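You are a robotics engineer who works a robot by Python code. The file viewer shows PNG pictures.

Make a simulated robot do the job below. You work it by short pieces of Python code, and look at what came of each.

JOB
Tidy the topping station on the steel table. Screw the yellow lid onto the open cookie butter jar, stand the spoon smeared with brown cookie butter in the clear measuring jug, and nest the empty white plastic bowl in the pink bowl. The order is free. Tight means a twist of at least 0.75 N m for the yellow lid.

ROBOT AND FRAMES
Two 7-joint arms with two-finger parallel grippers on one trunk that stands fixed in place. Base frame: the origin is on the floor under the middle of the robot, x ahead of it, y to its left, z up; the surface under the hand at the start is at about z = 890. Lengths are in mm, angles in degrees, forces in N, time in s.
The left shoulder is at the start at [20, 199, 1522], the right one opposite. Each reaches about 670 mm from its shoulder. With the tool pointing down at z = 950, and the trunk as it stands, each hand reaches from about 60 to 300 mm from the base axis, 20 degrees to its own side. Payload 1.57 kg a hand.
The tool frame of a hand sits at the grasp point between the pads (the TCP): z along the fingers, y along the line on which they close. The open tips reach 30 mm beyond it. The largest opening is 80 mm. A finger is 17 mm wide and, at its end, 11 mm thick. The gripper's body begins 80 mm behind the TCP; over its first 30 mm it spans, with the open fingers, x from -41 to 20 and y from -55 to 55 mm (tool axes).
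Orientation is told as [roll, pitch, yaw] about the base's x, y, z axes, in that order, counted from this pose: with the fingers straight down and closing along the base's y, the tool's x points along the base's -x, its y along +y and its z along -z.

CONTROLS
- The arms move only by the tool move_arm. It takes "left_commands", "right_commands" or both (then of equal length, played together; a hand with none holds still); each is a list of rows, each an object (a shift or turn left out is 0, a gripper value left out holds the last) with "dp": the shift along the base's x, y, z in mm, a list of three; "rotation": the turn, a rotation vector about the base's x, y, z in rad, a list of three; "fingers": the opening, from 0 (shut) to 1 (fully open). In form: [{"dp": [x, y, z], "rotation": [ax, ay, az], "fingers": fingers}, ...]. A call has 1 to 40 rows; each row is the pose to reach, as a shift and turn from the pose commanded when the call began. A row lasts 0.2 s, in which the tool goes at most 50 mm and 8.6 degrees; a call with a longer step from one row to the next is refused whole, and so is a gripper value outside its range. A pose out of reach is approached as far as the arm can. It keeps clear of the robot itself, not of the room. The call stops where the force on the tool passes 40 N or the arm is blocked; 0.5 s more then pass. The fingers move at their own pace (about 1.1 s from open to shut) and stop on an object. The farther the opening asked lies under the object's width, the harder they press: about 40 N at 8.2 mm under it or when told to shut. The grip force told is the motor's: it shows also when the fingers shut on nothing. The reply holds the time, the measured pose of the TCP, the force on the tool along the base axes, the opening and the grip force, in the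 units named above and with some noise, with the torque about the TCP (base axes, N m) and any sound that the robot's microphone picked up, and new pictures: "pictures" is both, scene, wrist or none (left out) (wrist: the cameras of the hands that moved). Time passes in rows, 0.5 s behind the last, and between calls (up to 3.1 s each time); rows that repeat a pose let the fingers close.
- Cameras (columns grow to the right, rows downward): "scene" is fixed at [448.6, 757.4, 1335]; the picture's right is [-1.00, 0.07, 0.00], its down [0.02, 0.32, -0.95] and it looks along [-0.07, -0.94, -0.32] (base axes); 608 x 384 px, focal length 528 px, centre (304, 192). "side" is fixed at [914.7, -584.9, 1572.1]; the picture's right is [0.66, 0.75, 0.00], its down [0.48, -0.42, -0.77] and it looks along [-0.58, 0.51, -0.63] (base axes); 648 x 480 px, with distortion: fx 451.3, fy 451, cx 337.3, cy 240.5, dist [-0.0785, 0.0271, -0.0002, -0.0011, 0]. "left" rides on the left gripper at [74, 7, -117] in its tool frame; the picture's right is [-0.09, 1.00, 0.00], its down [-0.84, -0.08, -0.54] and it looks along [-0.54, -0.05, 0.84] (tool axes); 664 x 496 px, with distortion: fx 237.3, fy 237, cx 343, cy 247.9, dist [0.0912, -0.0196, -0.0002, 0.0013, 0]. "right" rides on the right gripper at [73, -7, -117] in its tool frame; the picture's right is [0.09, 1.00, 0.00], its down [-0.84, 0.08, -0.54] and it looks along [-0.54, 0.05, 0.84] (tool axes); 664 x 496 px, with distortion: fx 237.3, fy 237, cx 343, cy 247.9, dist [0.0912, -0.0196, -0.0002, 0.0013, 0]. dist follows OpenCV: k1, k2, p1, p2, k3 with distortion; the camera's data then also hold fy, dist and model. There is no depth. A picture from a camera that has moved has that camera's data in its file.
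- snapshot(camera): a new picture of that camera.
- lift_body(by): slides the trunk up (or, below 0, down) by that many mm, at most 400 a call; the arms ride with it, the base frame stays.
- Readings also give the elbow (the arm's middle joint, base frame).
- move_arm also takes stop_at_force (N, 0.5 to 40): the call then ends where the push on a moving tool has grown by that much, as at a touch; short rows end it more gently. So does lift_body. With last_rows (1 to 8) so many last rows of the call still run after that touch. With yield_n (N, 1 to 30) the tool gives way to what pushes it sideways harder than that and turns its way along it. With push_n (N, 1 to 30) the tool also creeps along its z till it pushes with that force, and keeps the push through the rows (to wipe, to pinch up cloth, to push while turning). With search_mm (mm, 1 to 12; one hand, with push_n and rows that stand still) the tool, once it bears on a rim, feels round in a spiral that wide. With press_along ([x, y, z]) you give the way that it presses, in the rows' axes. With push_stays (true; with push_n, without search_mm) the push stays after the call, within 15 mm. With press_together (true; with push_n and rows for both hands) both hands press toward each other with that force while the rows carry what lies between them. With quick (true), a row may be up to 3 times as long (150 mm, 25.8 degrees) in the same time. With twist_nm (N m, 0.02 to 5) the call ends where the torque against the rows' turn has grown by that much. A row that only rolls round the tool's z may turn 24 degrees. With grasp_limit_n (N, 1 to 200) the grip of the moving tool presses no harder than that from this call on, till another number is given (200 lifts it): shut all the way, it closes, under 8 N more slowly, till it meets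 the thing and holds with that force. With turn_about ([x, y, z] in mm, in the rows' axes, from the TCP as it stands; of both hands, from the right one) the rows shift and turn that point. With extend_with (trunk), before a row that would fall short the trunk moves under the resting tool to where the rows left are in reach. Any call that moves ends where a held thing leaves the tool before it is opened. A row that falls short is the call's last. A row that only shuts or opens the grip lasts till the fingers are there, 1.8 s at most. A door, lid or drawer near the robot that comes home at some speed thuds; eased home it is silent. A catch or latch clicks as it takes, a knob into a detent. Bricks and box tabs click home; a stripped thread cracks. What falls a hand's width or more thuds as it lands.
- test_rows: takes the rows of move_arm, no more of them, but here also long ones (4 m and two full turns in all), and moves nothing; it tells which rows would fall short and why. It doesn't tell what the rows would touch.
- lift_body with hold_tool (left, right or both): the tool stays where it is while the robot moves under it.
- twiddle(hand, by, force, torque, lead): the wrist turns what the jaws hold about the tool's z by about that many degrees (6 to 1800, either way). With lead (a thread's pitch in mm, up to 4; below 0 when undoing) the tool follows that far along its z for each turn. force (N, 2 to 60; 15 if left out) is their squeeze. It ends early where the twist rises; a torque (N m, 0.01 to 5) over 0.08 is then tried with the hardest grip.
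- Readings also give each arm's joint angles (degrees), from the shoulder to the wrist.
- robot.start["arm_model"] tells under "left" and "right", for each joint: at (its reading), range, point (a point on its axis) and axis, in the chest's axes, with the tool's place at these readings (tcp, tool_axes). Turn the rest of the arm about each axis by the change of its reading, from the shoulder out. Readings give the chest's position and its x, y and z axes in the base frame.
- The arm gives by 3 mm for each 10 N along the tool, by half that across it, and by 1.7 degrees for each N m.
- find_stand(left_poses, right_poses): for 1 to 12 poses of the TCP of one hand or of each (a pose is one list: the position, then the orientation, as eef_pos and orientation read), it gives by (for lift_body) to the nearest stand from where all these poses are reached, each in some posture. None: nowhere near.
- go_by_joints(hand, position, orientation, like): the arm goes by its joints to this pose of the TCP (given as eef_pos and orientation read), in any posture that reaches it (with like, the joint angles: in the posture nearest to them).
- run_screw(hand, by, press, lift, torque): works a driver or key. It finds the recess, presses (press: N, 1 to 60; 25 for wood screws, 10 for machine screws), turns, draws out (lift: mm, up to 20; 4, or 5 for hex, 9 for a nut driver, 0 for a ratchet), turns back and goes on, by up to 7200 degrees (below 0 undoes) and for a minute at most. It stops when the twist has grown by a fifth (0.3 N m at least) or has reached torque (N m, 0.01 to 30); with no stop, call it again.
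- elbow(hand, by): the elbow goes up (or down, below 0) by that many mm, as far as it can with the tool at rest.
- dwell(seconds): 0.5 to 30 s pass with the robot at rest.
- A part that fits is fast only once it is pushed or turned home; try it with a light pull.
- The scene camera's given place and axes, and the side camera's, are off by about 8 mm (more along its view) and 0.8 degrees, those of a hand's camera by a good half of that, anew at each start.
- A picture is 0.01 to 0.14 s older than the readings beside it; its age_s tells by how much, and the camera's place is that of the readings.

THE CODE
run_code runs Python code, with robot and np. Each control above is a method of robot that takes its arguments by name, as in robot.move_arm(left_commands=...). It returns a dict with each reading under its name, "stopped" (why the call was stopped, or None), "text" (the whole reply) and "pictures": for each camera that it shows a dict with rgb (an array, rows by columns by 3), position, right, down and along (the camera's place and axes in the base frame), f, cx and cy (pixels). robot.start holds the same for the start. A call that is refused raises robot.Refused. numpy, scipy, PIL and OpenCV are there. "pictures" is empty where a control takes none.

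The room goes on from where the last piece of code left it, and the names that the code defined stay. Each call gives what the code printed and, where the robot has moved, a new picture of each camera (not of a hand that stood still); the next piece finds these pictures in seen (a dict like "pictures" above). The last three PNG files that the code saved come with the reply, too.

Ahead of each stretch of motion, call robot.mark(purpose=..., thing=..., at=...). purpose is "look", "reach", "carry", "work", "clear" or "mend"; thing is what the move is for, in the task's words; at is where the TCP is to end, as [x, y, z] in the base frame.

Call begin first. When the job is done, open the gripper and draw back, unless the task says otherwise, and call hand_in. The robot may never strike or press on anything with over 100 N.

Request:
begin()

```text
The code runs in /workdir/runs/start0.
time_s: 0.0
left_eef_pos: [291.6, 331.8, 1236.3]
left_orientation: [-0.1, 0.1, 0.0]
left_wrist_force: [-0.3, 0.0, -0.6]
left_wrist_torque: [0.03, 0.01, -0.01]
left_opening: 80.3
left_finger_force: 0.0
left_joint angles: [32.5, 70.9, -39.7, 108.5, 73.0, -89.8, 29.9]
left_elbow: [87.7, 416.7, 1454.8]
right_eef_pos: [269.8, -220.9, 1214.6]
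right_orientation: [0.0, 0.0, -0.1]
right_wrist_force: [0.0, -0.4, 0.9]
right_wrist_torque: [0.01, -0.03, 0.0]
right_opening: 80.1
right_finger_force: 0.2
right_joint angles: [20.8, 44.4, -29.1, 122.0, 52.5, -110.3, 45.2]
right_elbow: [104.7, -357.6, 1362.2]
trunk travel left (down, up): [-897.0, 343.0]
chest position: [0.5, -1.0, 1521.6]
chest axes: [[1.0, -0.0002, 0.0], [0.0002, 1.0, 0.0], [0.0, 0.0, 1.0]]
at 0 s; pictures: scene, right, left, side
```

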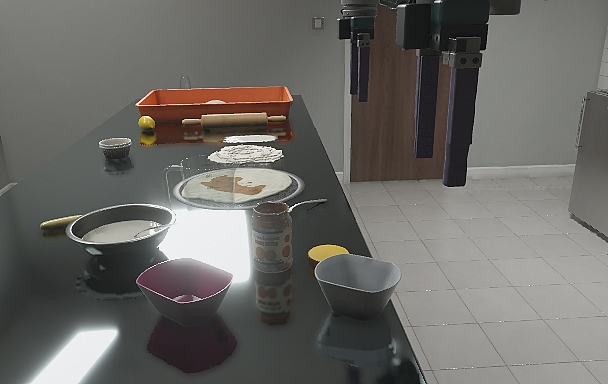

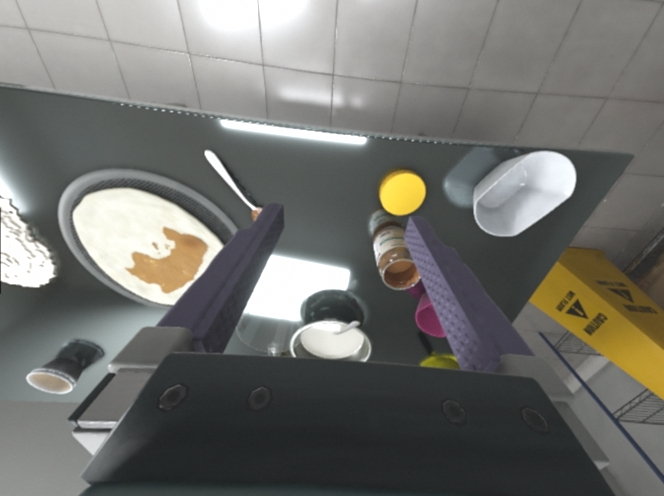

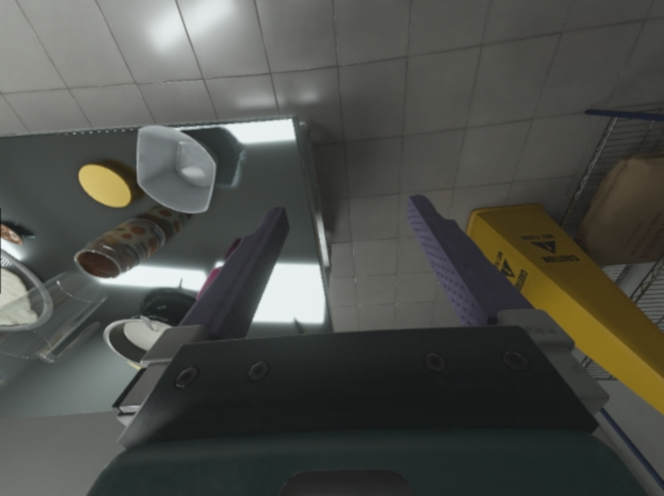

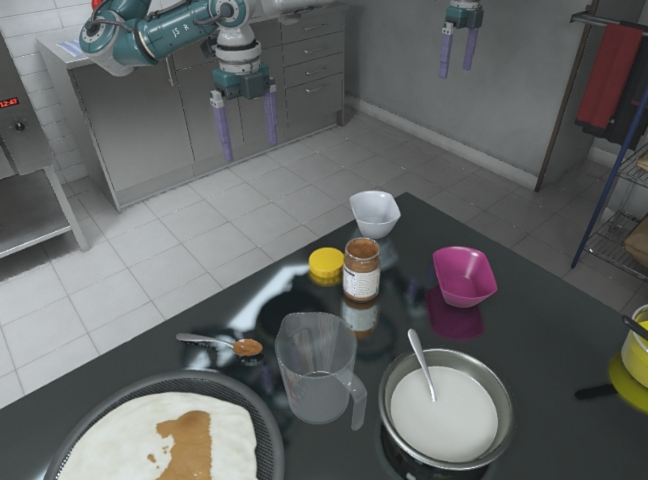

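```python
import cv2, json
from PIL import Image
S=robot.start
print(S.keys())
for k,v in S['pictures'].items():
    print(k,{a:(b if a!='rgb' else b.shape) for a,b in v.items()})
print(S['arm_model'])
def crop(pic,box,scale,name,gamma=1.0):
    im=pic['rgb'] if isinstance(pic,dict) else pic
    x0,y0,x1,y1=box
    c=np.asarray(im)[y0:y1,x0:x1].astype(np.float32)
    c=(255*(c/255)**gamma).astype(np.uint8)
    c=cv2.resize(c,None,fx=scale,fy=scale,interpolation=cv2.INTER_CUBIC)
    Image.fromarray(c).save(name)
P0=S['pictures']
crop(P0['side'],(160,170,530,480),3,'a.png')
crop(P0['scene'],(120,140,420,340),4,'b.png')
crop(P0['right'],(180,120,600,380),3,'c.png')
```

```text
dict_keys(['stopped', 'text', 'time_s', 'left_eef_pos', 'left_orientation', 'left_wrist_force', 'left_wrist_torque', 'left_opening', 'left_finger_force', 'left_joint angles', 'left_elbow', 'right_eef_pos', 'right_orientation', 'right_wrist_force', 'right_wrist_torque', 'right_opening', 'right_finger_force', 'right_joint angles', 'right_elbow', 'trunk travel left (down, up)', 'chest position', 'chest axes', 'pictures', 'arm_model'])
scene {'position': array([ 448.6,  757.4, 1335. ]), 'right': array([-0.9973,  0.0736,  0.    ]), 'down': array([ 0.0238,  0.3231, -0.946 ]), 'along': array([-0.0696, -0.9435, -0.324 ]), 'f': 527.5, 'cx': 304.0, 'cy': 192.0, 'age_s': 0.114, 'rgb': (384, 608, 3)}
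right {'position': array([ 197.2, -228.5, 1330.6]), 'right': array([-9.120e-02,  9.959e-01, -3.000e-04]), 'down': array([0.8365, 0.0769, 0.5426]), 'along': array([ 0.5404,  0.0492, -0.84  ]), 'f': 237.3, 'cx': 343.0, 'cy': 247.9, 'fy': 237.0, 'dist': array([ 0.0912, -0.0196, -0.0002,  0.0013,  0.    ]), 'model': 'radial', 'age_s': 0.124, 'rgb': (496, 664, 3)}
left {'position': array([ 216.9,  338.2, 1352.4]), 'right': array([ 9.200e-02,  9.957e-01, -4.000e-04]), 'down': array([ 0.8368, -0.077 ,  0.5421]), 'along': array([ 0.5398, -0.0502, -0.8403]), 'f': 237.3, 'cx': 343.0, 'cy': 247.9, 'fy': 237.0, 'dist': array([ 0.0912, -0.0196, -0.0002,  0.0013,  0.    ]), 'model': 'radial', 'age_s': 0.106, 'rgb': (496, 664, 3)}
side {'position': array([ 914.7, -584.9, 1572.1]), 'right': array([0.6596, 0.7516, 0.    ]), 'down': array([ 0.4771, -0.4186, -0.7727]), 'along': array([-0.5808,  0.5097, -0.6347]), 'f': 451.3, 'cx': 337.3, 'cy': 240.5, 'fy': 451.0, 'dist': array([-0.0785,  0.0271, -0.0002, -0.0011,  0.    ]), 'model': 'radial', 'age_s': 0.131, 'rgb': (480, 648, 3)}
{'left': {'at': [32.48, 70.89, -39.69, 108.51, 73.01, -89.81, 29.89], 'range': [[-66.0, 170.0], [-23.0, 147.0], [-147.0, 147.0], [2.0, 144.0], [-164.0, 164.0], [-115.0, 115.0], [-172.0, 172.0]], 'point': [[20.0, 137.8, 0.0], [20.0, 198.9, 0.0], [32.6, 266.7, -19.8], [87.5, 419.5, -68.6], [161.3, 406.0, -76.5], [291.4, 331.2, -76.9], [291.4, 331.2, -131.9]], 'axis': [[0.0, -1.0, 0.0], [0.8436, 0.0, 0.537], [-0.1758, -0.9449, 0.2761], [-0.1483, -0.2519, -0.9563], [-0.867, 0.4982, 0.0032], [-0.4982, -0.867, 0.0], [0.0, 0.0, 1.0]], 'slides': [False, False, False, False, False, False, False], 'tcp': [291.4, 331.2, -286.9], 'tool_axes': [[-1.0, 0.0, 0.0], [0.0, 1.0, 0.0], [0.0, 0.0, -1.0]]}, 'right': {'at': [20.84, 44.43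, -29.12, 121.99, 52.52, -110.32, 45.2], 'range': [[-66.0, 170.0], [-23.0, 147.0], [-147.0, 147.0], [2.0, 144.0], [-164.0, 164.0], [-115.0, 115.0], [-172.0, 172.0]], 'point': [[20.0, -137.8, 0.0], [20.0, -198.9, 0.0], [38.2, -249.2, -47.9], [105.3, -357.3, -159.8], [170.7, -321.0, -150.2], [269.9, -221.0, -98.1], [269.9, -221.1, -153.1]], 'axis': [[0.0, -1.0, 0.0], [-0.9346, 0.0, -0.3558], [0.2541, -0.7, -0.6674], [0.2373, -0.6238, 0.7447], [0.6606, 0.6656, 0.3471], [0.7096, -0.7046, 0.0007], [0.0004, -0.0006, -1.0]], 'slides': [False, False, False, False, False, False, False], 'tcp': [270.0, -221.2, -308.1], 'tool_axes': [[-1.0, 0.0, -0.0004], [0.0, 1.0, -0.0006], [0.0004, -0.0006, -1.0]]}}
at 0 s; pictures: a.png, b.png, c.png
```

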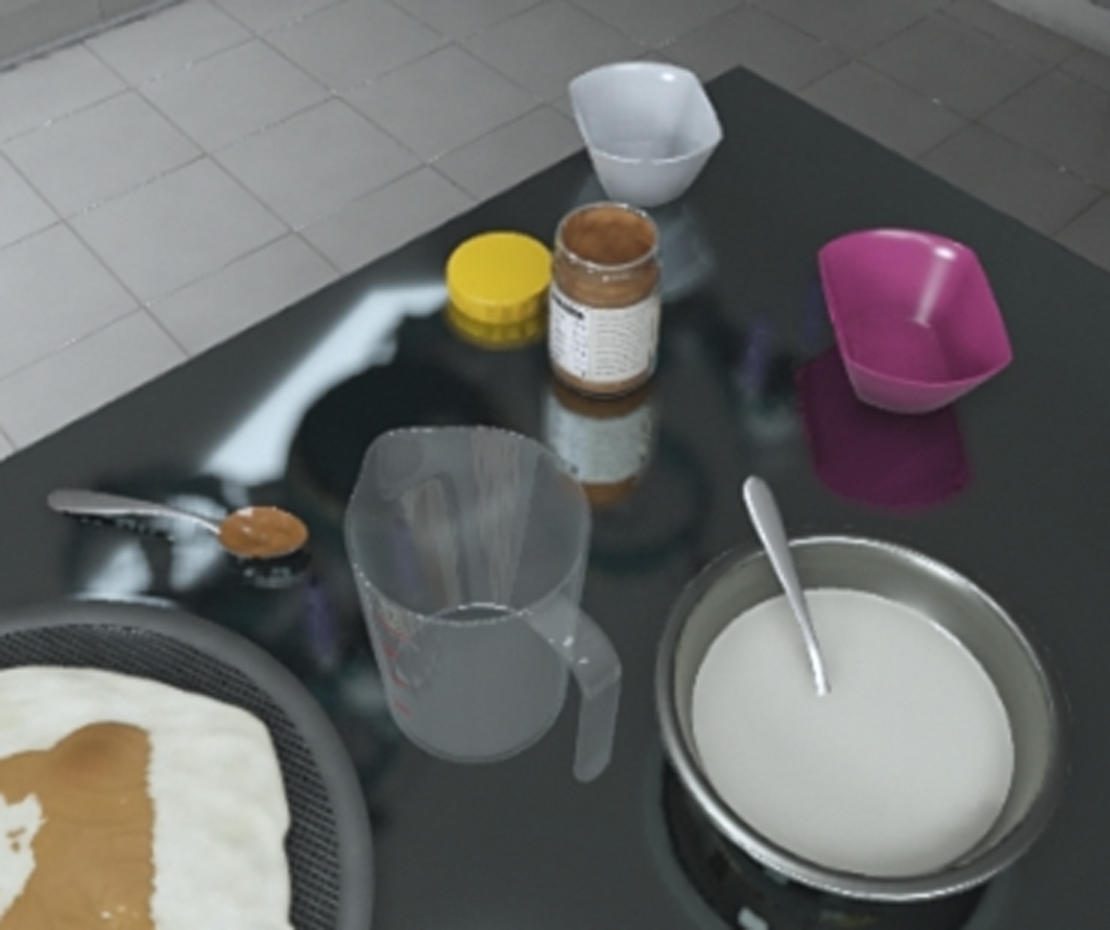

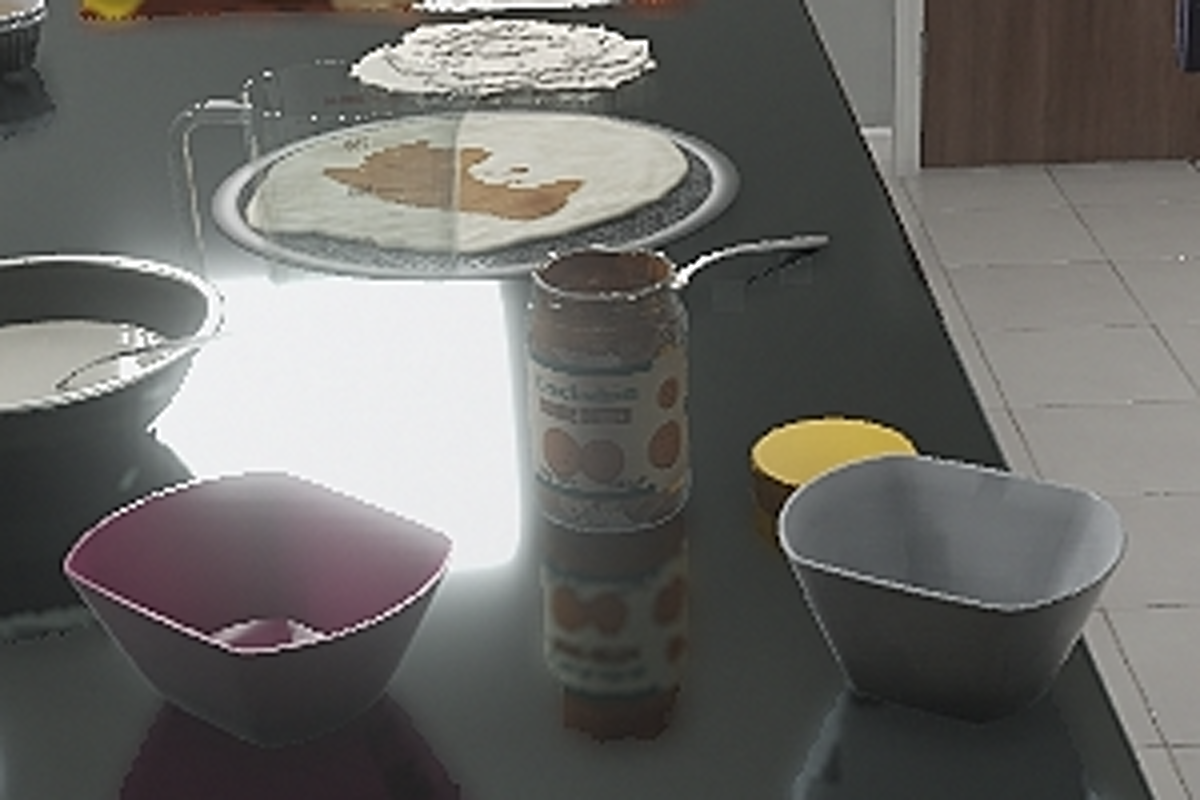

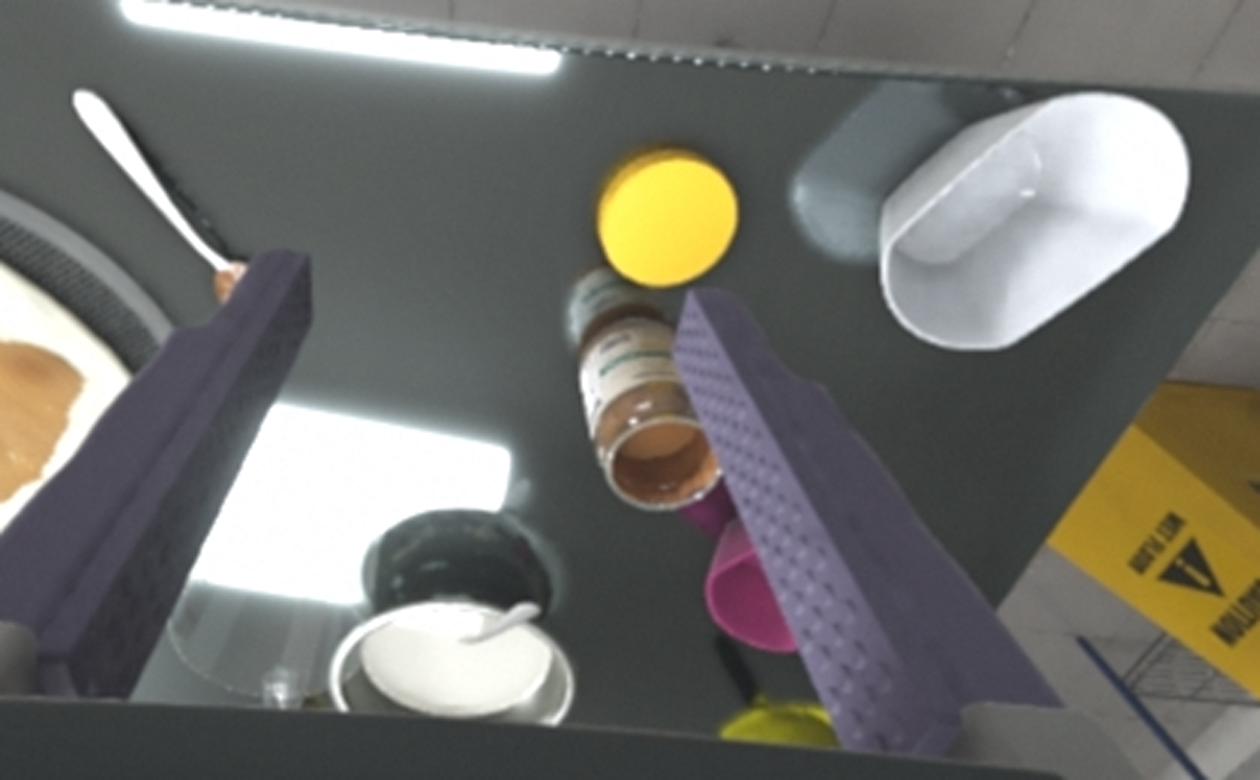

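```python
from scipy.spatial.transform import Rotation as Rot
from scipy.optimize import least_squares
np.set_printoptions(precision=2,suppress=True,linewidth=160)
def KD(p):
    K=np.array([[p['f'],0,p['cx']],[0,p.get('fy',p['f']),p['cy']],[0,0,1.]])
    return K,np.array(p.get('dist',np.zeros(5)),float)
def Rm(p): return np.array([p['right'],p['down'],p['along']],float)
def ray(p,u,v):
    K,D=KD(p)
    x=cv2.undistortPointsIter(np.array([[[u,v]]],float),K,D,None,None,(3,100,1e-9))[0,0]
    d=Rm(p).T@np.array([x[0],x[1],1]); return np.array(p['position'],float),d/np.linalg.norm(d)
def onz(p,u,v,z):
    o,d=ray(p,u,v); return o+d*(z-o[2])/d[2]
def proj(p,X):
    X=np.atleast_2d(np.array(X,float)); c=(X-p['position'])@Rm(p).T
    K,D=KD(p); x=c[:,0]/c[:,2]; y=c[:,1]/c[:,2]; r2=x*x+y*y
    k=1+D[0]*r2+D[1]*r2**2+D[4]*r2**3
    xd=x*k+2*D[2]*x*y+D[3]*(r2+2*x*x); yd=y*k+D[2]*(r2+2*y*y)+2*D[3]*x*y
    return np.c_[K[0,0]*xd+K[0,2],K[1,1]*yd+K[1,2]]
def tri(obs):
    A=np.zeros((3,3));b=np.zeros(3);rs=[]
    for p,u,v in obs:
        o,d=ray(p,u,v);M=np.eye(3)-np.outer(d,d);A+=M;b+=M@o;rs.append((o,M))
    X=np.linalg.solve(A,b); return X,np.array([np.linalg.norm(M@(X-o)) for o,M in rs])
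def snap(cam,n=6):
    ims=[];pos=[]
    for i in range(n):
        r=robot.snapshot(camera=cam); p=r['pictures'][cam]; ims.append(p['rgb'].astype(float)); pos.append(p)
    q=dict(p); q['rgb']=np.mean(ims,0).round().astype(np.uint8)
    for k in ['position','right','down','along']: q[k]=np.mean([a[k] for a in pos],0)
    return q
A0={c:snap(c) for c in ['scene','side','left','right']}
for c in A0: print(c,A0[c]['position'],A0[c]['along'])
sc,sd,L,R=A0['scene'],A0['side'],A0['left'],A0['right']
print('lid top',tri([(sc,328,252.5),(sd,326.5,259),(R,402.5,192.5),(L,104,184.5)]))
print('lid top hands',tri([(R,402.5,192.5),(L,104,184.5)]))
print('jar top',tri([(sc,271,208),(sd,362.3,248.5),(R,401,274),(L,97,263.5)]))
print('jar top hands',tri([(R,401,274),(L,97,263.5)]))
print('spoon end',tri([(sc,327,200),(sd,176.3,336.3),(R,206,150.5)]))
crop(L,(0,100,330,380),4,'a.png',0.8)
crop(sd,(290,180,510,320),6,'b.png')
crop(sc,(125,185,415,335),5,'c.png',0.8)
```

```text
scene [ 448.6  757.4 1335. ] [-0.07 -0.94 -0.32]
side [ 914.7 -584.9 1572.1] [-0.58  0.51 -0.63]
left [ 216.9  338.2 1352.4] [ 0.54 -0.05 -0.84]
right [ 197.2 -228.5 1330.6] [ 0.54  0.05 -0.84]
lid top (array([ 336.39, -110.05,  910.53]), array([ 9.05,  4.45,  3.  , 10.02]))
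lid top hands (array([ 333.42, -106.76,  907.76]), array([5.55, 5.55]))
jar top (array([ 442.53, -107.46, 1006.34]), array([3.34, 3.7 , 6.47, 8.63]))
jar top hands (array([ 440.19, -105.8 , 1007.59]), array([7.35, 7.35]))
spoon end (array([ 304.46, -455.86,  892.58]), array([4.  , 3.48, 4.3 ]))
at 0 s; pictures: a.png, b.png, c.png
```

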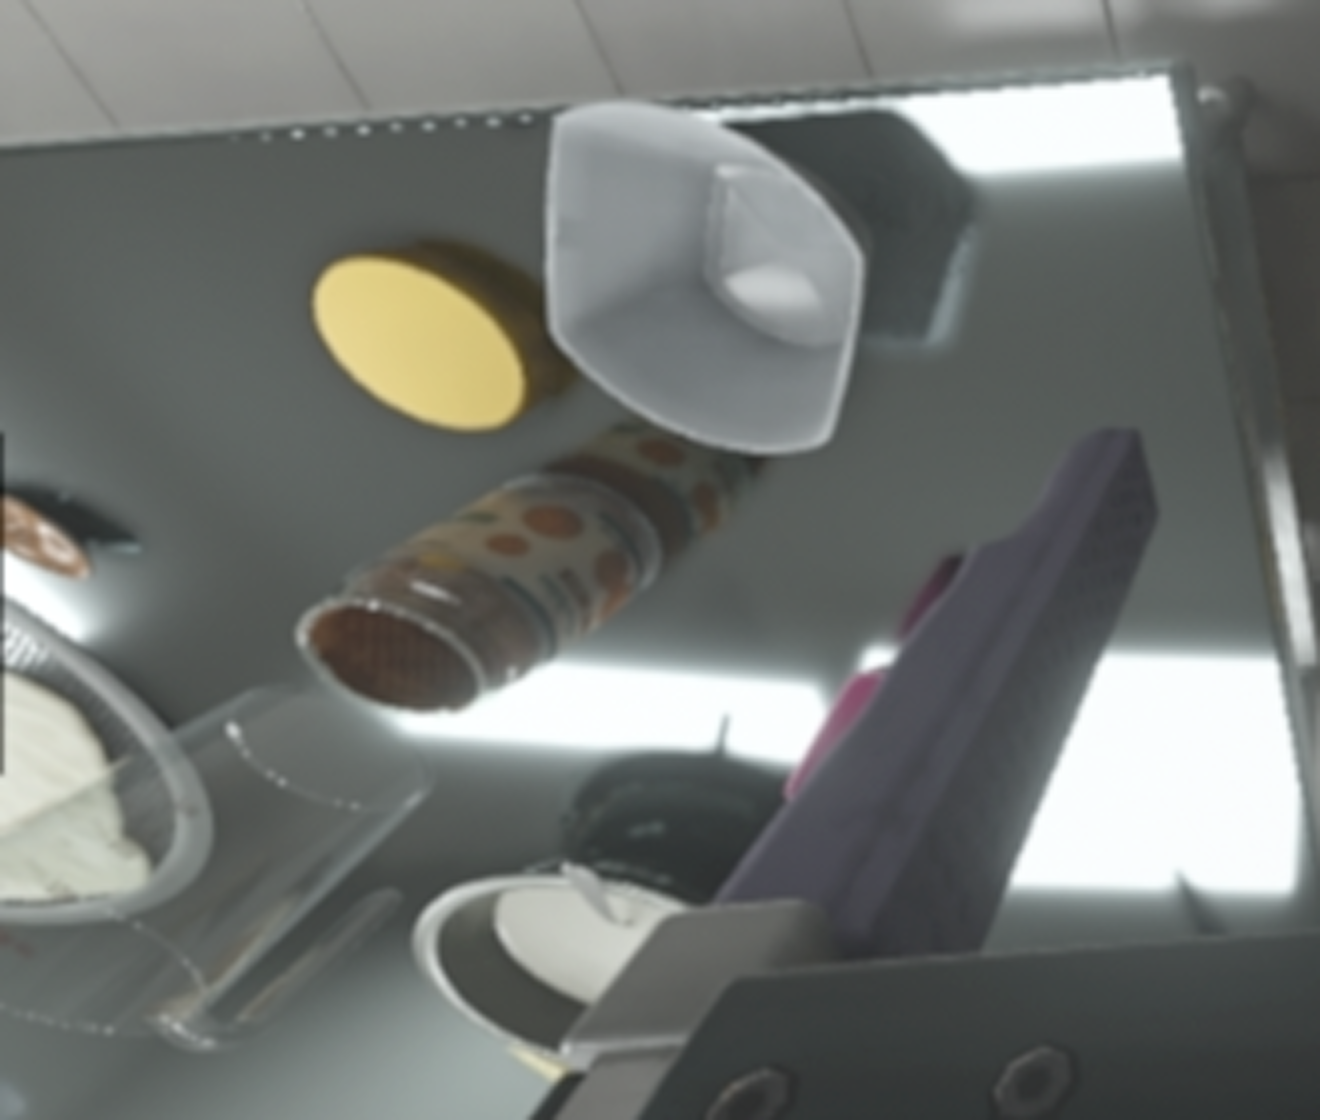

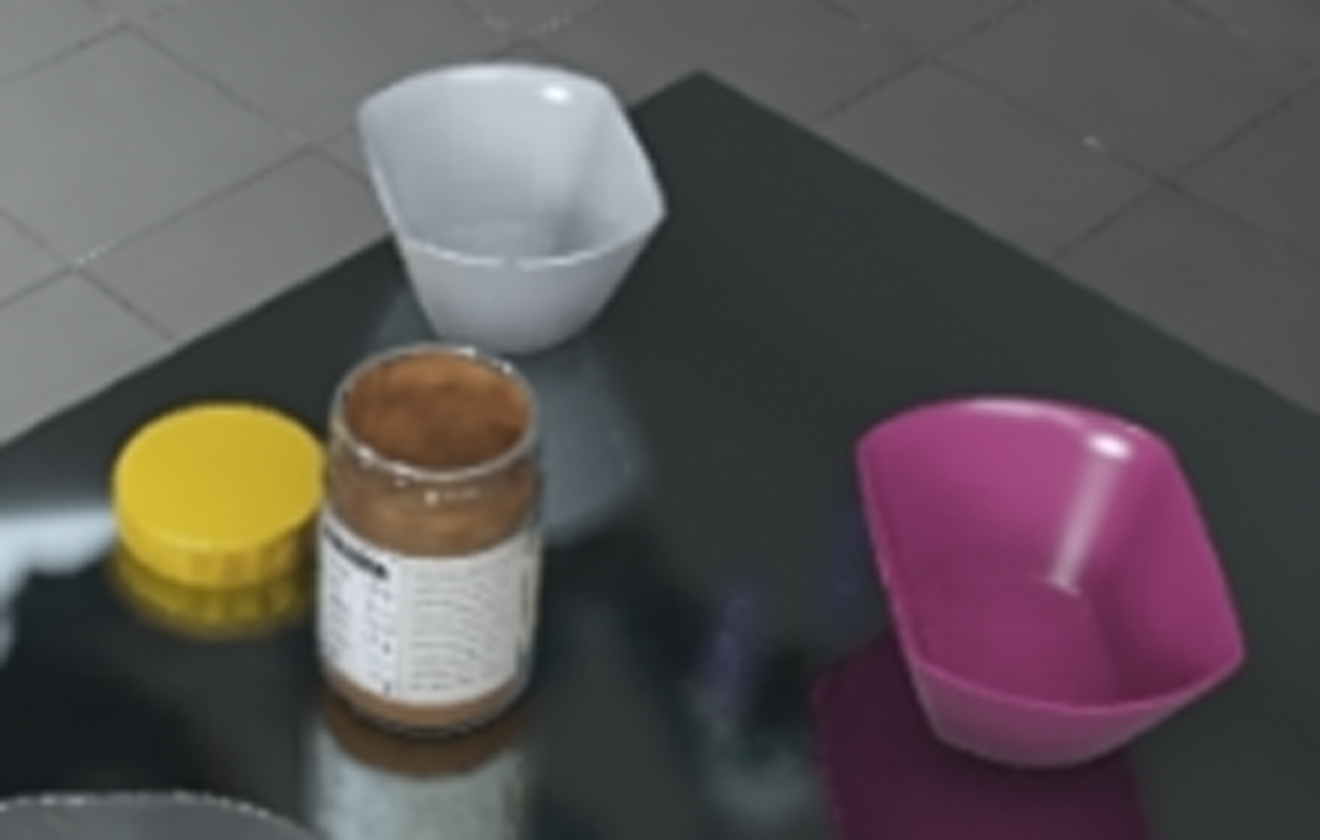

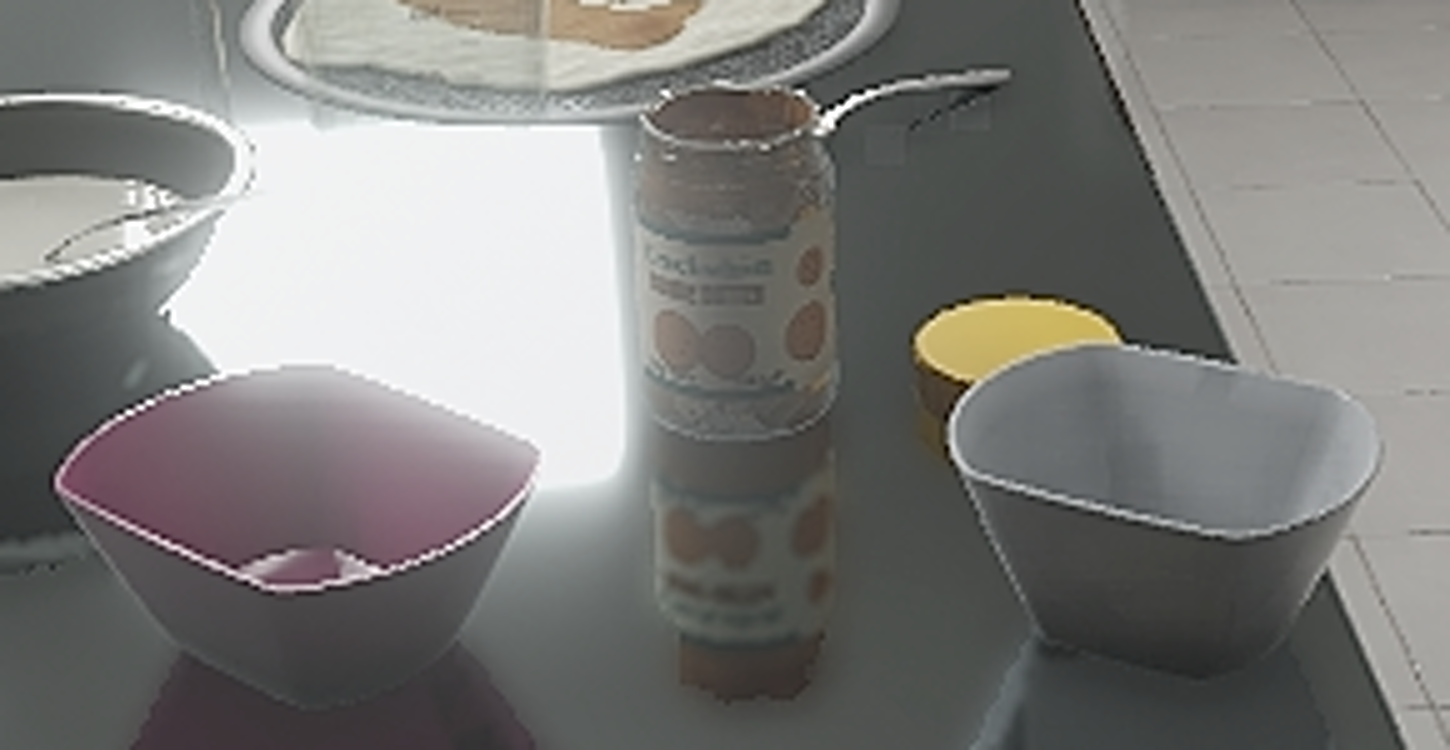

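```python
def ortho(p,z,xr,yr,s=3,grid=20,gamma=0.8):
    # picture up = +x, picture left = +y
    xs=np.arange(xr[1],xr[0],-1/s); ys=np.arange(yr[1],yr[0],-1/s)
    X,Y=np.meshgrid(xs,ys,indexing='ij')
    uv=proj(p,np.c_[X.ravel(),Y.ravel(),np.full(X.size,z)]).reshape(X.shape+(2,)).astype(np.float32)
    im=cv2.remap(p['rgb'],uv[...,0],uv[...,1],cv2.INTER_CUBIC)
    im=(255*(im/255.)**gamma).astype(np.uint8)
    if grid:
        ov=im.copy()
        for x in range(int(np.ceil(xr[0]/grid)*grid),int(xr[1]),grid):
            r=int((xr[1]-x)*s); cv2.line(ov,(0,r),(im.shape[1],r),(0,255,0),1); 
        for y in range(int(np.ceil(yr[0]/grid)*grid),int(yr[1]),grid):
            c=int((yr[1]-y)*s); cv2.line(ov,(c,0),(c,im.shape[0]),(0,255,0),1)
        im=cv2.addWeighted(im,0.8,ov,0.2,0)
        for x in range(int(np.ceil(xr[0]/grid)*grid),int(xr[1]),grid):
            cv2.putText(im,str(x),(0,int((xr[1]-x)*s)),0,0.4,(255,255,0))
        for y in range(int(np.ceil(yr[0]/grid)*grid),int(yr[1]),grid):
            cv2.putText(im,str(y),(int((yr[1]-y)*s),12),0,0.4,(255,255,0))
    return im
def save(ims,name,cols=2):
    h=max(i.shape[0] for i in ims);w=max(i.shape[1] for i in ims)
    rows=(len(ims)+cols-1)//cols
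    out=np.zeros((h*rows,w*cols,3),np.uint8)
    for k,i in enumerate(ims): out[k//cols*h:k//cols*h+i.shape[0],k%cols*w:k%cols*w+i.shape[1]]=i
    Image.fromarray(out).save(name)
save([ortho(p,960,(230,430),(-10,190)) for p in (sc,sd,L,R)],'a.png')
save([ortho(p,960,(470,670),(-10,190)) for p in (sc,sd,L,R)],'b.png')
def tool_R(ori):
    return Rot.from_euler('xyz',ori,degrees=True).as_matrix()@np.diag([-1.,1,-1])
def tips(pos,ori,op):
    Rt=tool_R(ori)
    return np.array([np.array(pos)+Rt@np.array([sx*8.5,sy*(op/2+t),30]) for sy in(-1,1) for t in (0,11) for sx in (-1,1)])
def view(p,box,s,pts=None,gamma=0.8,lines=None):
    x0,y0,x1,y1=box
    c=(255*(p['rgb'][y0:y1,x0:x1]/255.)**gamma).astype(np.uint8)
    c=cv2.resize(c,None,fx=s,fy=s,interpolation=cv2.INTER_CUBIC)
    f=lambda uv:(int(round((uv[0]-x0+.5)*s-.5)),int(round((uv[1]-y0+.5)*s-.5)))
    if pts is not None:
        for uv in proj(p,pts): cv2.circle(c,f(uv),2,(255,0,0),-1)
    if lines is not None:
        for l in lines:
            q=[f(uv) for uv in proj(p,l)]
            for a,b in zip(q[:-1],q[1:]): cv2.line(c,a,b,(0,255,0),1)
    st=10 if s>=5 else 20
    for x in range((x0//st+1)*st,x1,st): 
        cv2.line(c,(f((x,0))[0],0),(f((x,0))[0],6),(255,255,0)); cv2.putText(c,str(x),(f((x,0))[0]-10,17),0,0.35,(255,255,0))
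    for y in range((y0//st+1)*st,y1,st): 
        cv2.line(c,(0,f((0,y))[1]),(6,f((0,y))[1]),(255,255,0)); cv2.putText(c,str(y),(8,f((0,y))[1]+4),0,0.35,(255,255,0))
    return c
TL=tips(S['left_eef_pos'],S['left_orientation'],80);TR=tips(S['right_eef_pos'],S['right_orientation'],80)
T=np.r_[TL,TR]
save([view(sc,(340,80,480,200),5,T),view(sd,(200,100,300,180),7,T),view(sd,(420,30,500,100),8,T),view(L,(250,170,460,260),3,TL),view(R,(240,170,450,260),3,TR)],'c.png',3)
```

```text
at 0 s; pictures: a.png, b.png
```

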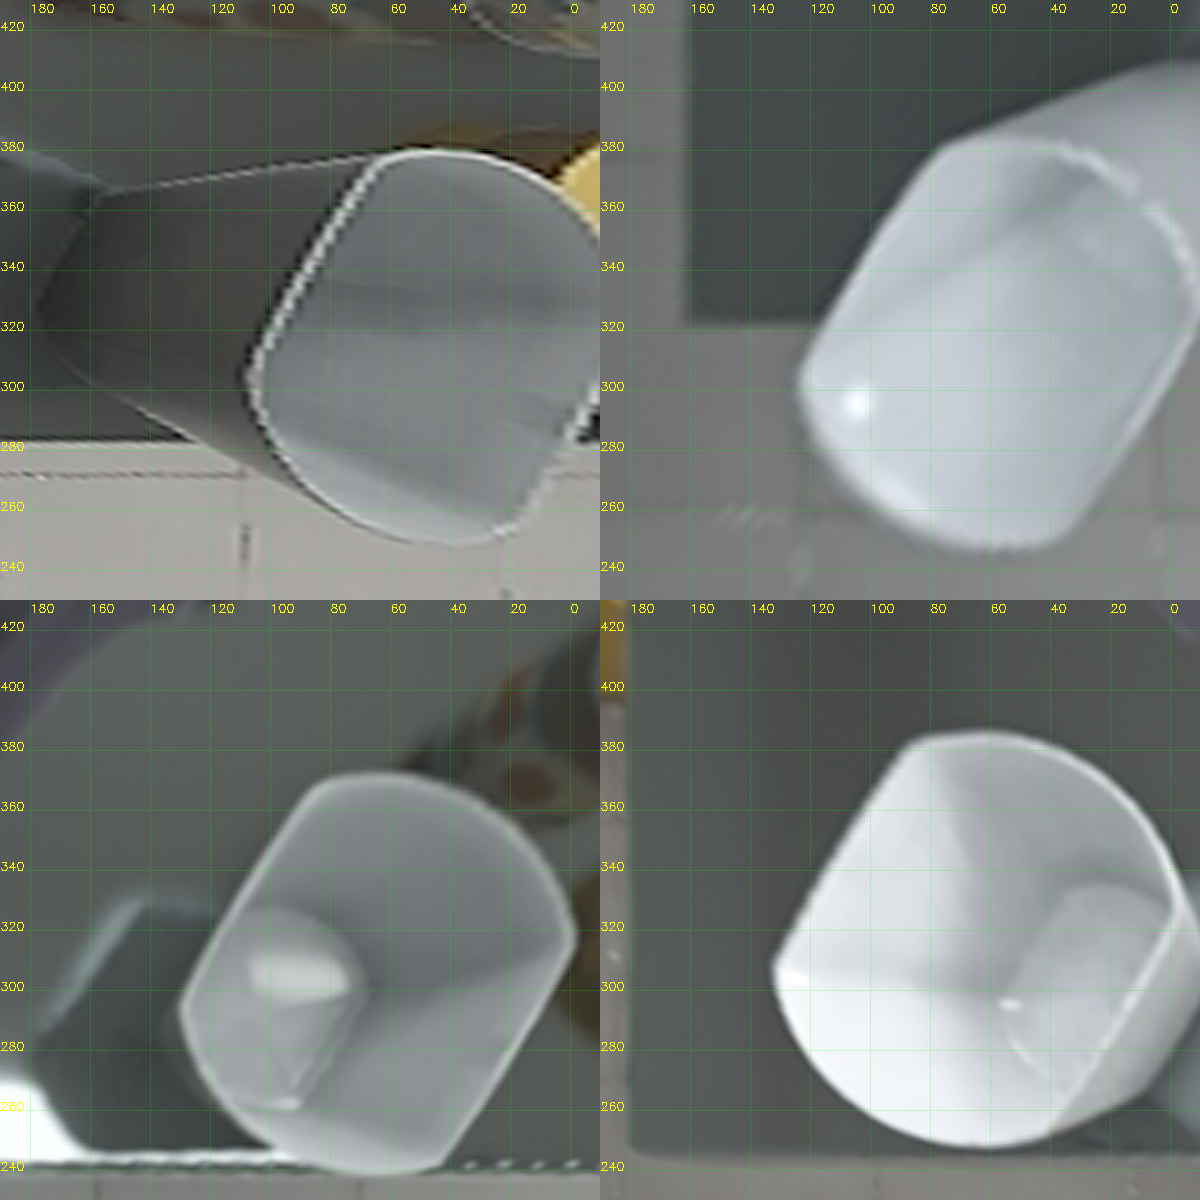

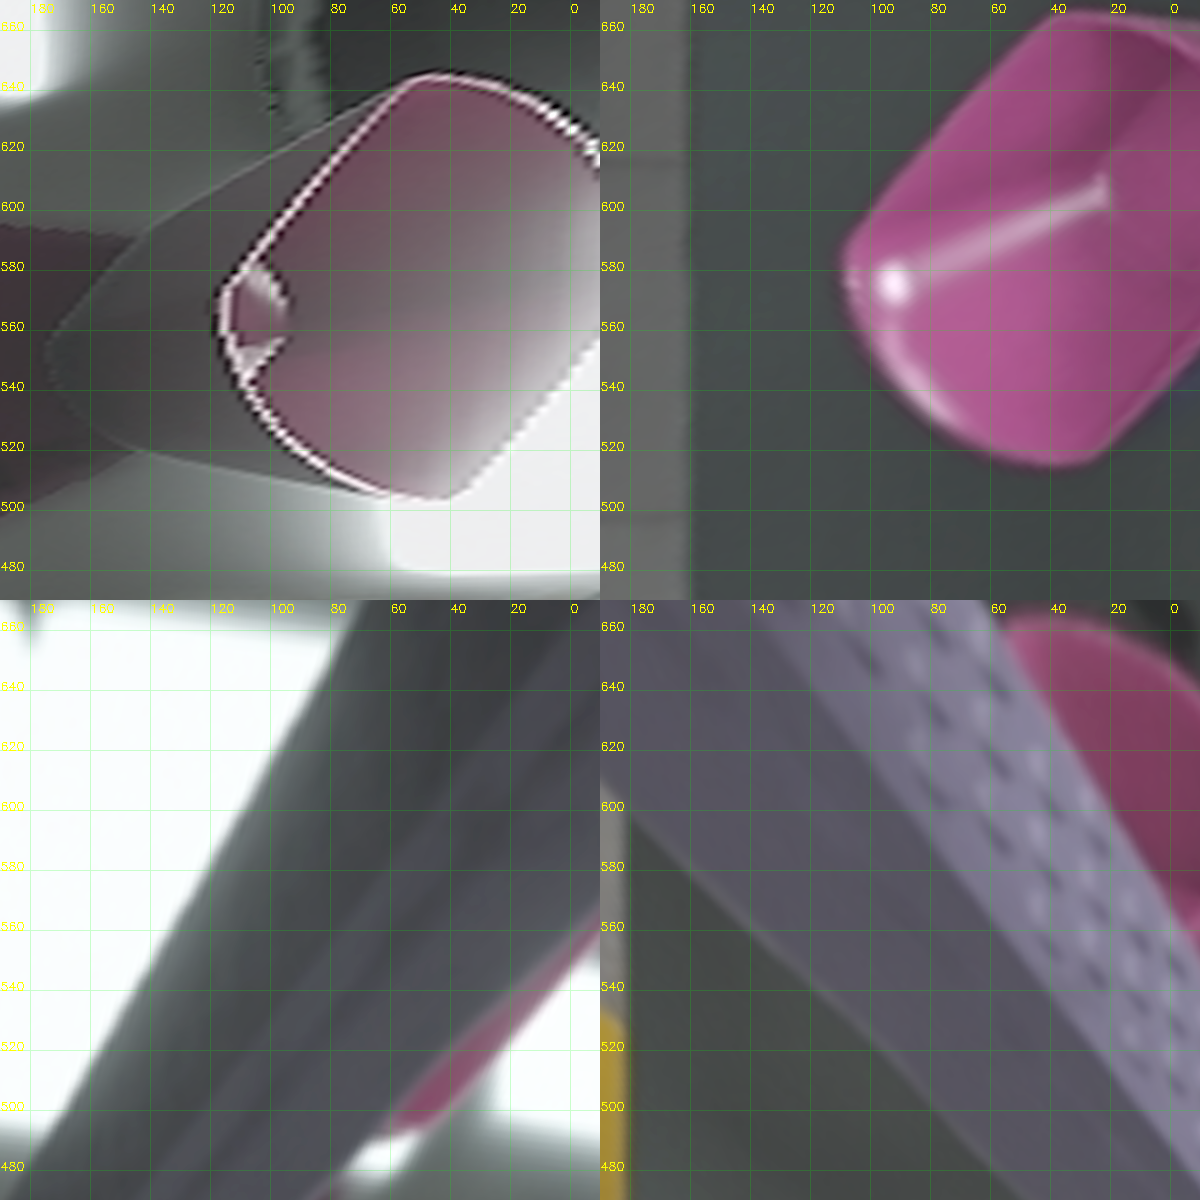

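View /workdir/runs/start0/c.png

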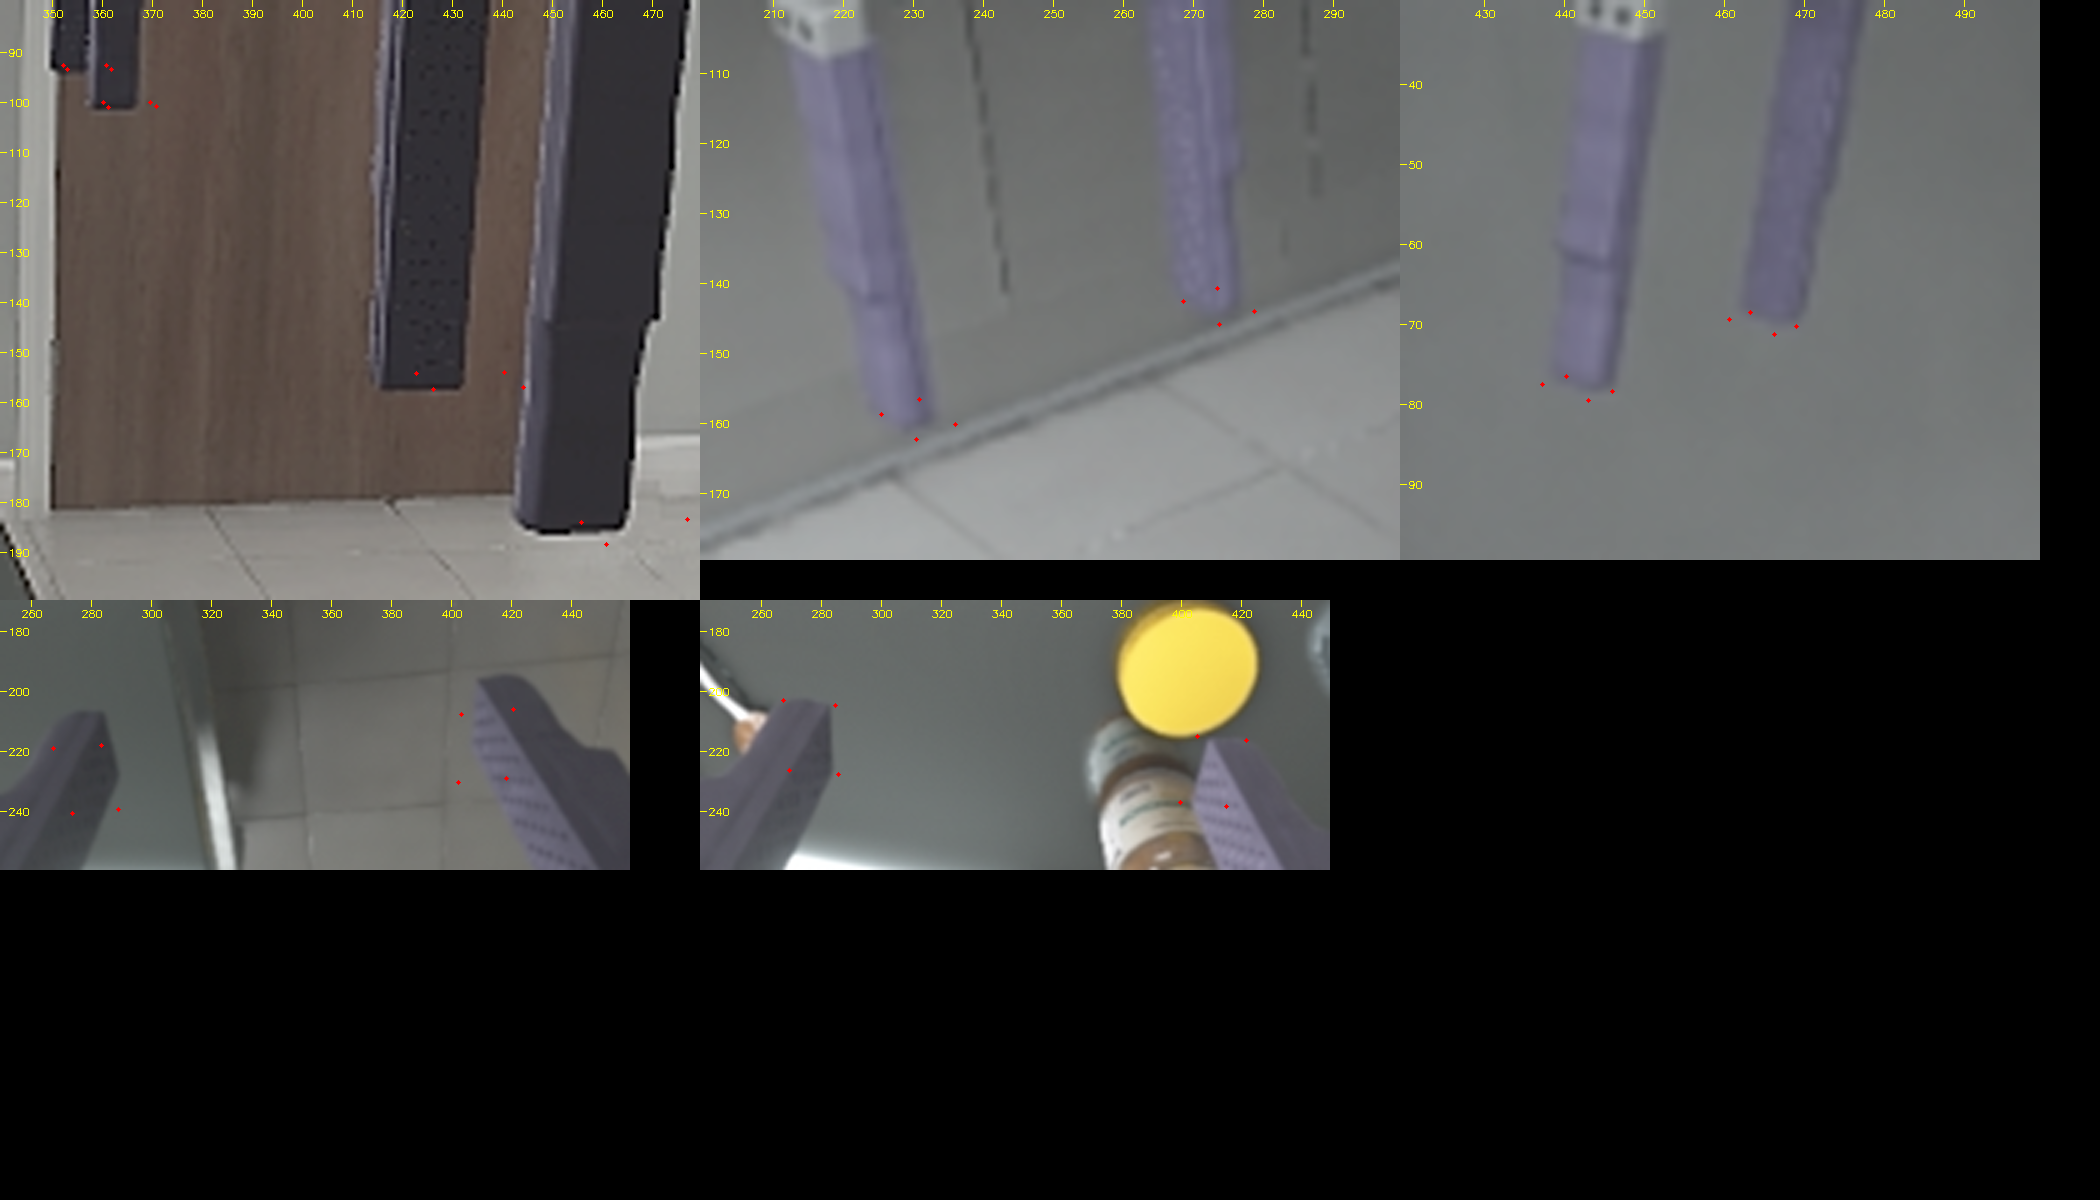

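```python
def cp(pts,x0,y0,s): return (np.array(pts,float)+.5)/s-.5+[x0,y0]
def corr(p,c):
    # c: shift (camera axes, mm), turn (camera axes, deg)
    q=dict(p); M=Rm(p); U,_,Vt=np.linalg.svd(M); M=U@Vt
    q['position']=np.array(p['position'])+M.T@c[:3]
    M2=Rot.from_rotvec(np.radians(c[3:])).as_matrix().T@M
    q['right'],q['down'],q['along']=M2
    return q
def circle(c,n=90):
    t=np.linspace(0,2*np.pi,n+1); return np.c_[c[0]+c[3]*np.cos(t),c[1]+c[3]*np.sin(t),np.full(n+1,c[2])]
def rim(b,n=160):
    x,y,z,h,l,w,r=b
    t=np.linspace(0,2*np.pi,n+1); c=np.abs(np.cos(t)); s=np.abs(np.sin(t)); e=l-r
    r1=e*c+np.sqrt(np.maximum(r*r-(e*s)**2,1)); r2=w/np.maximum(s,1e-6)
    rr=(r1**-40+r2**-40.)**(-1/40)
    a=t+np.radians(h); return np.c_[x+rr*np.cos(a),y+rr*np.sin(a),np.full(n+1,z)]
def cdist(uv,pts):
    a=uv[:-1][None];d=(uv[1:]-uv[:-1])[None];q=pts[:,None]-a
    t=np.clip((q*d).sum(2)/(d*d).sum(2),0,1); e=q-t[...,None]*d; D=np.linalg.norm(e,axis=2); i=D.argmin(1); k=np.arange(len(pts))
    sg=np.sign(d[0,i,0]*e[k,i,1]-d[0,i,1]*e[k,i,0]); return D[k,i]*sg
OBS=[
('left','white',cp([(555,115),(600,102),(650,106),(720,125),(780,160),(830,210),(862,260),(858,320),(845,380),(830,440),(790,452),(720,440),(650,412),(590,370),(552,325),(547,250),(549,180)],0,100,4)),
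('left','jar',cp([(301,630),(325,603),(370,603),(420,615),(465,650),(482,685),(465,707),(420,710),(370,695),(320,665)],0,100,4)),
('left','lid',cp([(314,300),(330,267),(375,255),(440,272),(500,320),(525,380),(510,418),(470,430),(400,410),(340,360)],0,100,4)),
('side','white',cp([(360,112),(400,82),(450,67),(510,63),(570,70),(605,88),(635,145),(665,210),(630,243),(570,260),(510,263),(450,257),(405,240),(380,180)],290,180,6)),
('side','pink',cp([(858,445),(900,415),(960,400),(1030,398),(1100,408),(1160,437),(1200,530),(1243,650),(1200,690),(1130,708),(1060,710),(990,698),(925,668),(890,560)],290,180,6)),
('side','jar',cp([(333,412),(360,365),(435,346),(505,365),(537,412),(510,460),(435,477),(365,458)],290,180,6)),
('side','lid',cp([(112,485),(140,430),(220,403),(295,422),(290,535),(220,553),(145,535)],290,180,6)),
('scene','white',cp([(950,435),(975,390),(1030,358),(1100,344),(1170,353),(1250,372),(1330,390),(1372,415),(1382,450),(1360,495),(1300,528),(1240,537),(1150,517),(1060,497),(975,477)],125,185,5)),
('scene','pink',cp([(58,480),(100,435),(170,395),(250,370),(330,366),(430,402),(530,442),(540,462),(510,505),(440,555),(360,582),(280,589),(200,555),(120,518)],125,185,5)),
('scene','jar',cp([(643,115),(670,92),(730,84),(795,93),(820,118),(790,141),(730,148),(670,139)],125,185,5)),
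('scene','lid',cp([(916,343),(945,310),(1015,297),(1085,308),(1117,337),(940,371)],125,185,5)),
('right','white',cp([(890,240),(882,280),(895,320),(935,345),(1000,347),(1080,285),(1170,222),(1189,175),(1170,120),(1110,93),(1055,98),(970,170)],180,120,3)),
('right','jar',cp([(606,460),(625,427),(660,415),(700,425),(720,480),(700,500),(665,509),(625,495)],180,120,3)),
('right','pink',cp([(708,590),(720,560),(750,548),(730,630),(780,651)],180,120,3)),
('right','lid',cp([(598,222),(620,172),(670,152),(720,170),(738,215),(717,265),(665,286),(617,268)],180,120,3)),
]
def tp(hand,v): return np.array(S[hand+'_eef_pos'])+tool_R(S[hand+'_orientation'])@np.array(v,float)
FIX=[('left',tp('left',[8,-40,30]),(284,207)),('left',tp('left',[-8,-40,30]),(289,227)),('left',tp('left',[8,40,30]),(408.5,196)),('left',tp('left',[-8,40,30]),(407,216)),
('right',tp('right',[8,-40,30]),(283,205)),('right',tp('right',[-8,-40,30]),(283.5,226.5)),('right',tp('right',[8,40,30]),(409.5,216)),('right',tp('right',[-8,40,30]),(403.5,236)),
('scene',tp('left',[0,-40,30]),(424,157.2)),('scene',tp('left',[-8,40,30]),(442.5,182.5)),('scene',tp('right',[0,48,30]),(362.5,101.3)),('scene',tp('right',[-8,-40,30]),(349.7,93.8)),
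('side',tp('right',[0,-44,30]),(229,158.7)),('side',tp('right',[0,44,30]),(272,142.2)),('side',tp('left',[0,-44,30]),(442.3,77)),('side',tp('left',[0,44,30]),(465.8,69))]
CORN={'side':(406.3,191.3),'left':(296.6,115.4),'right':(634,154)}
EDGE={'scene':[(301,95),(340.5,185),(405,334.5)],'side':[(160,322.7),(290,253.5)],'left':[(0,137),(100,130)],'right':[(0,87),(380,136.5)]}
cams=['scene','side','left','right']
def unpack(x):
    C={c:x[6*i:6*i+6] for i,c in enumerate(cams)}; y=x[24:]
    return C,dict(white=y[0:7],pink=y[7:14],jar=y[14:18],lid=y[18:22],corner=y[22:25],eh=y[25])
def res(x):
    C,M=unpack(x); Q={c:corr(A0[c],C[c]) for c in cams}; r=[]
    for c in cams: r.append(C[c]/(np.array([6,6,10,.6,.6,.6]) if c in('scene','side') else np.array([3.5,3.5,4.5,.35,.35,.35])))
    for c,k,pts in OBS: r.append(cdist(proj(Q[c],rim(M[k]) if k in('white','pink') else circle(M[k])),pts)/0.8)
    for c,X,uv in FIX: r.append((proj(Q[c],X)[0]-uv)/0.8)
    for c,uv in CORN.items(): r.append((proj(Q[c],M['corner'])[0]-uv)/1.2)
    ln=M['corner']+np.outer(np.linspace(0,2200,60),[np.sin(np.radians(M['eh'])),-1,0])
    for c,uv in EDGE.items(): r.append(cdist(proj(Q[c],ln if c=='scene' else ln[:(22 if c=='left' else 32)]),np.array(uv,float)[(1 if c=='scene' else 0):])/1.0)
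    r.append([(M['corner'][2]-890)/3])
    return np.concatenate(r)
x0=np.r_[np.zeros(24),313,63,960,-30,70,54,62,585,42,960,-42,72,55,63,442,-107,1006,32,335,-108,908,37,255,250,890,0]
sol=least_squares(res,x0,loss='soft_l1'); CC,M=unpack(sol.x)
sig=np.sqrt(np.diag(np.linalg.inv(sol.jac.T@sol.jac)))
print(CC);print(M);print(unpack(sig)[1]);print(np.std(sol.fun),sol.fun[-50:])
Q0={c:corr(A0[c],CC[c]) for c in cams}
ls=[rim(M['white']),rim(M['pink']),circle(M['jar']),circle(M['lid'])]
save([view(Q0['scene'],(125,185,415,335),3,lines=ls),view(Q0['side'],(290,180,510,320),4,lines=ls),view(Q0['left'],(50,110,270,290),3,lines=ls),view(Q0['right'],(360,140,590,340),3,lines=ls)],'a.png')
```

```text
{'scene': array([  4.86,  -2.22, -32.69,  -0.28,  -0.29,   0.87]), 'side': array([-1.62, -2.13, 14.04, -0.03,  0.19, -0.11]), 'left': array([-0.27,  6.49,  5.1 , -0.31, -0.45, -0.15]), 'right': array([-0.98,  0.35,  7.19,  0.41,  0.11, -0.09])}
{'white': array([315.01,  58.59, 959.3 , -31.11,  67.4 ,  52.29,  67.9 ]), 'pink': array([583.21,  42.48, 953.54, -41.51,  75.11,  54.14,  75.66]), 'jar': array([ 444.97, -108.01, 1008.  ,   32.02]), 'lid': array([ 340.21, -109.81,  910.51,   40.13]), 'corner': array([254.58, 250.3 , 889.16]), 'eh': np.float64(-0.08827270723674406)}
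{'white': array([1.15, 0.87, 1.13, 1.03, 0.52, 0.55, 2.55]), 'pink': array([1.79, 1.57, 1.65, 1.31, 0.87, 0.76, 5.05]), 'jar': array([1.29, 1.08, 1.25, 0.4 ]), 'lid': array([1.44, 1.06, 1.53, 0.4 ]), 'corner': array([1.74, 2.4 , 1.81]), 'eh': np.float64(0.164016042856682)}
0.8246399125001863 [ 1.99  0.36 -0.9   0.07 -1.    0.63  0.98 -0.33 -0.92 -0.33  2.71 -0.01 -0.72  0.71  0.92 -0.36 -0.52 -0.27  1.53  0.65 -0.08 -0.03  0.04 -0.14  0.12  1.18
  0.55  0.06 -0.35 -0.75  0.53  0.84 -0.39 -0.3  -0.13  0.49 -0.13 -0.97  0.15  0.48  0.51  0.32 -0.22  0.67  0.21  0.23 -0.13 -0.22 -0.5  -0.28]
at 0 s; pictures: a.png
```

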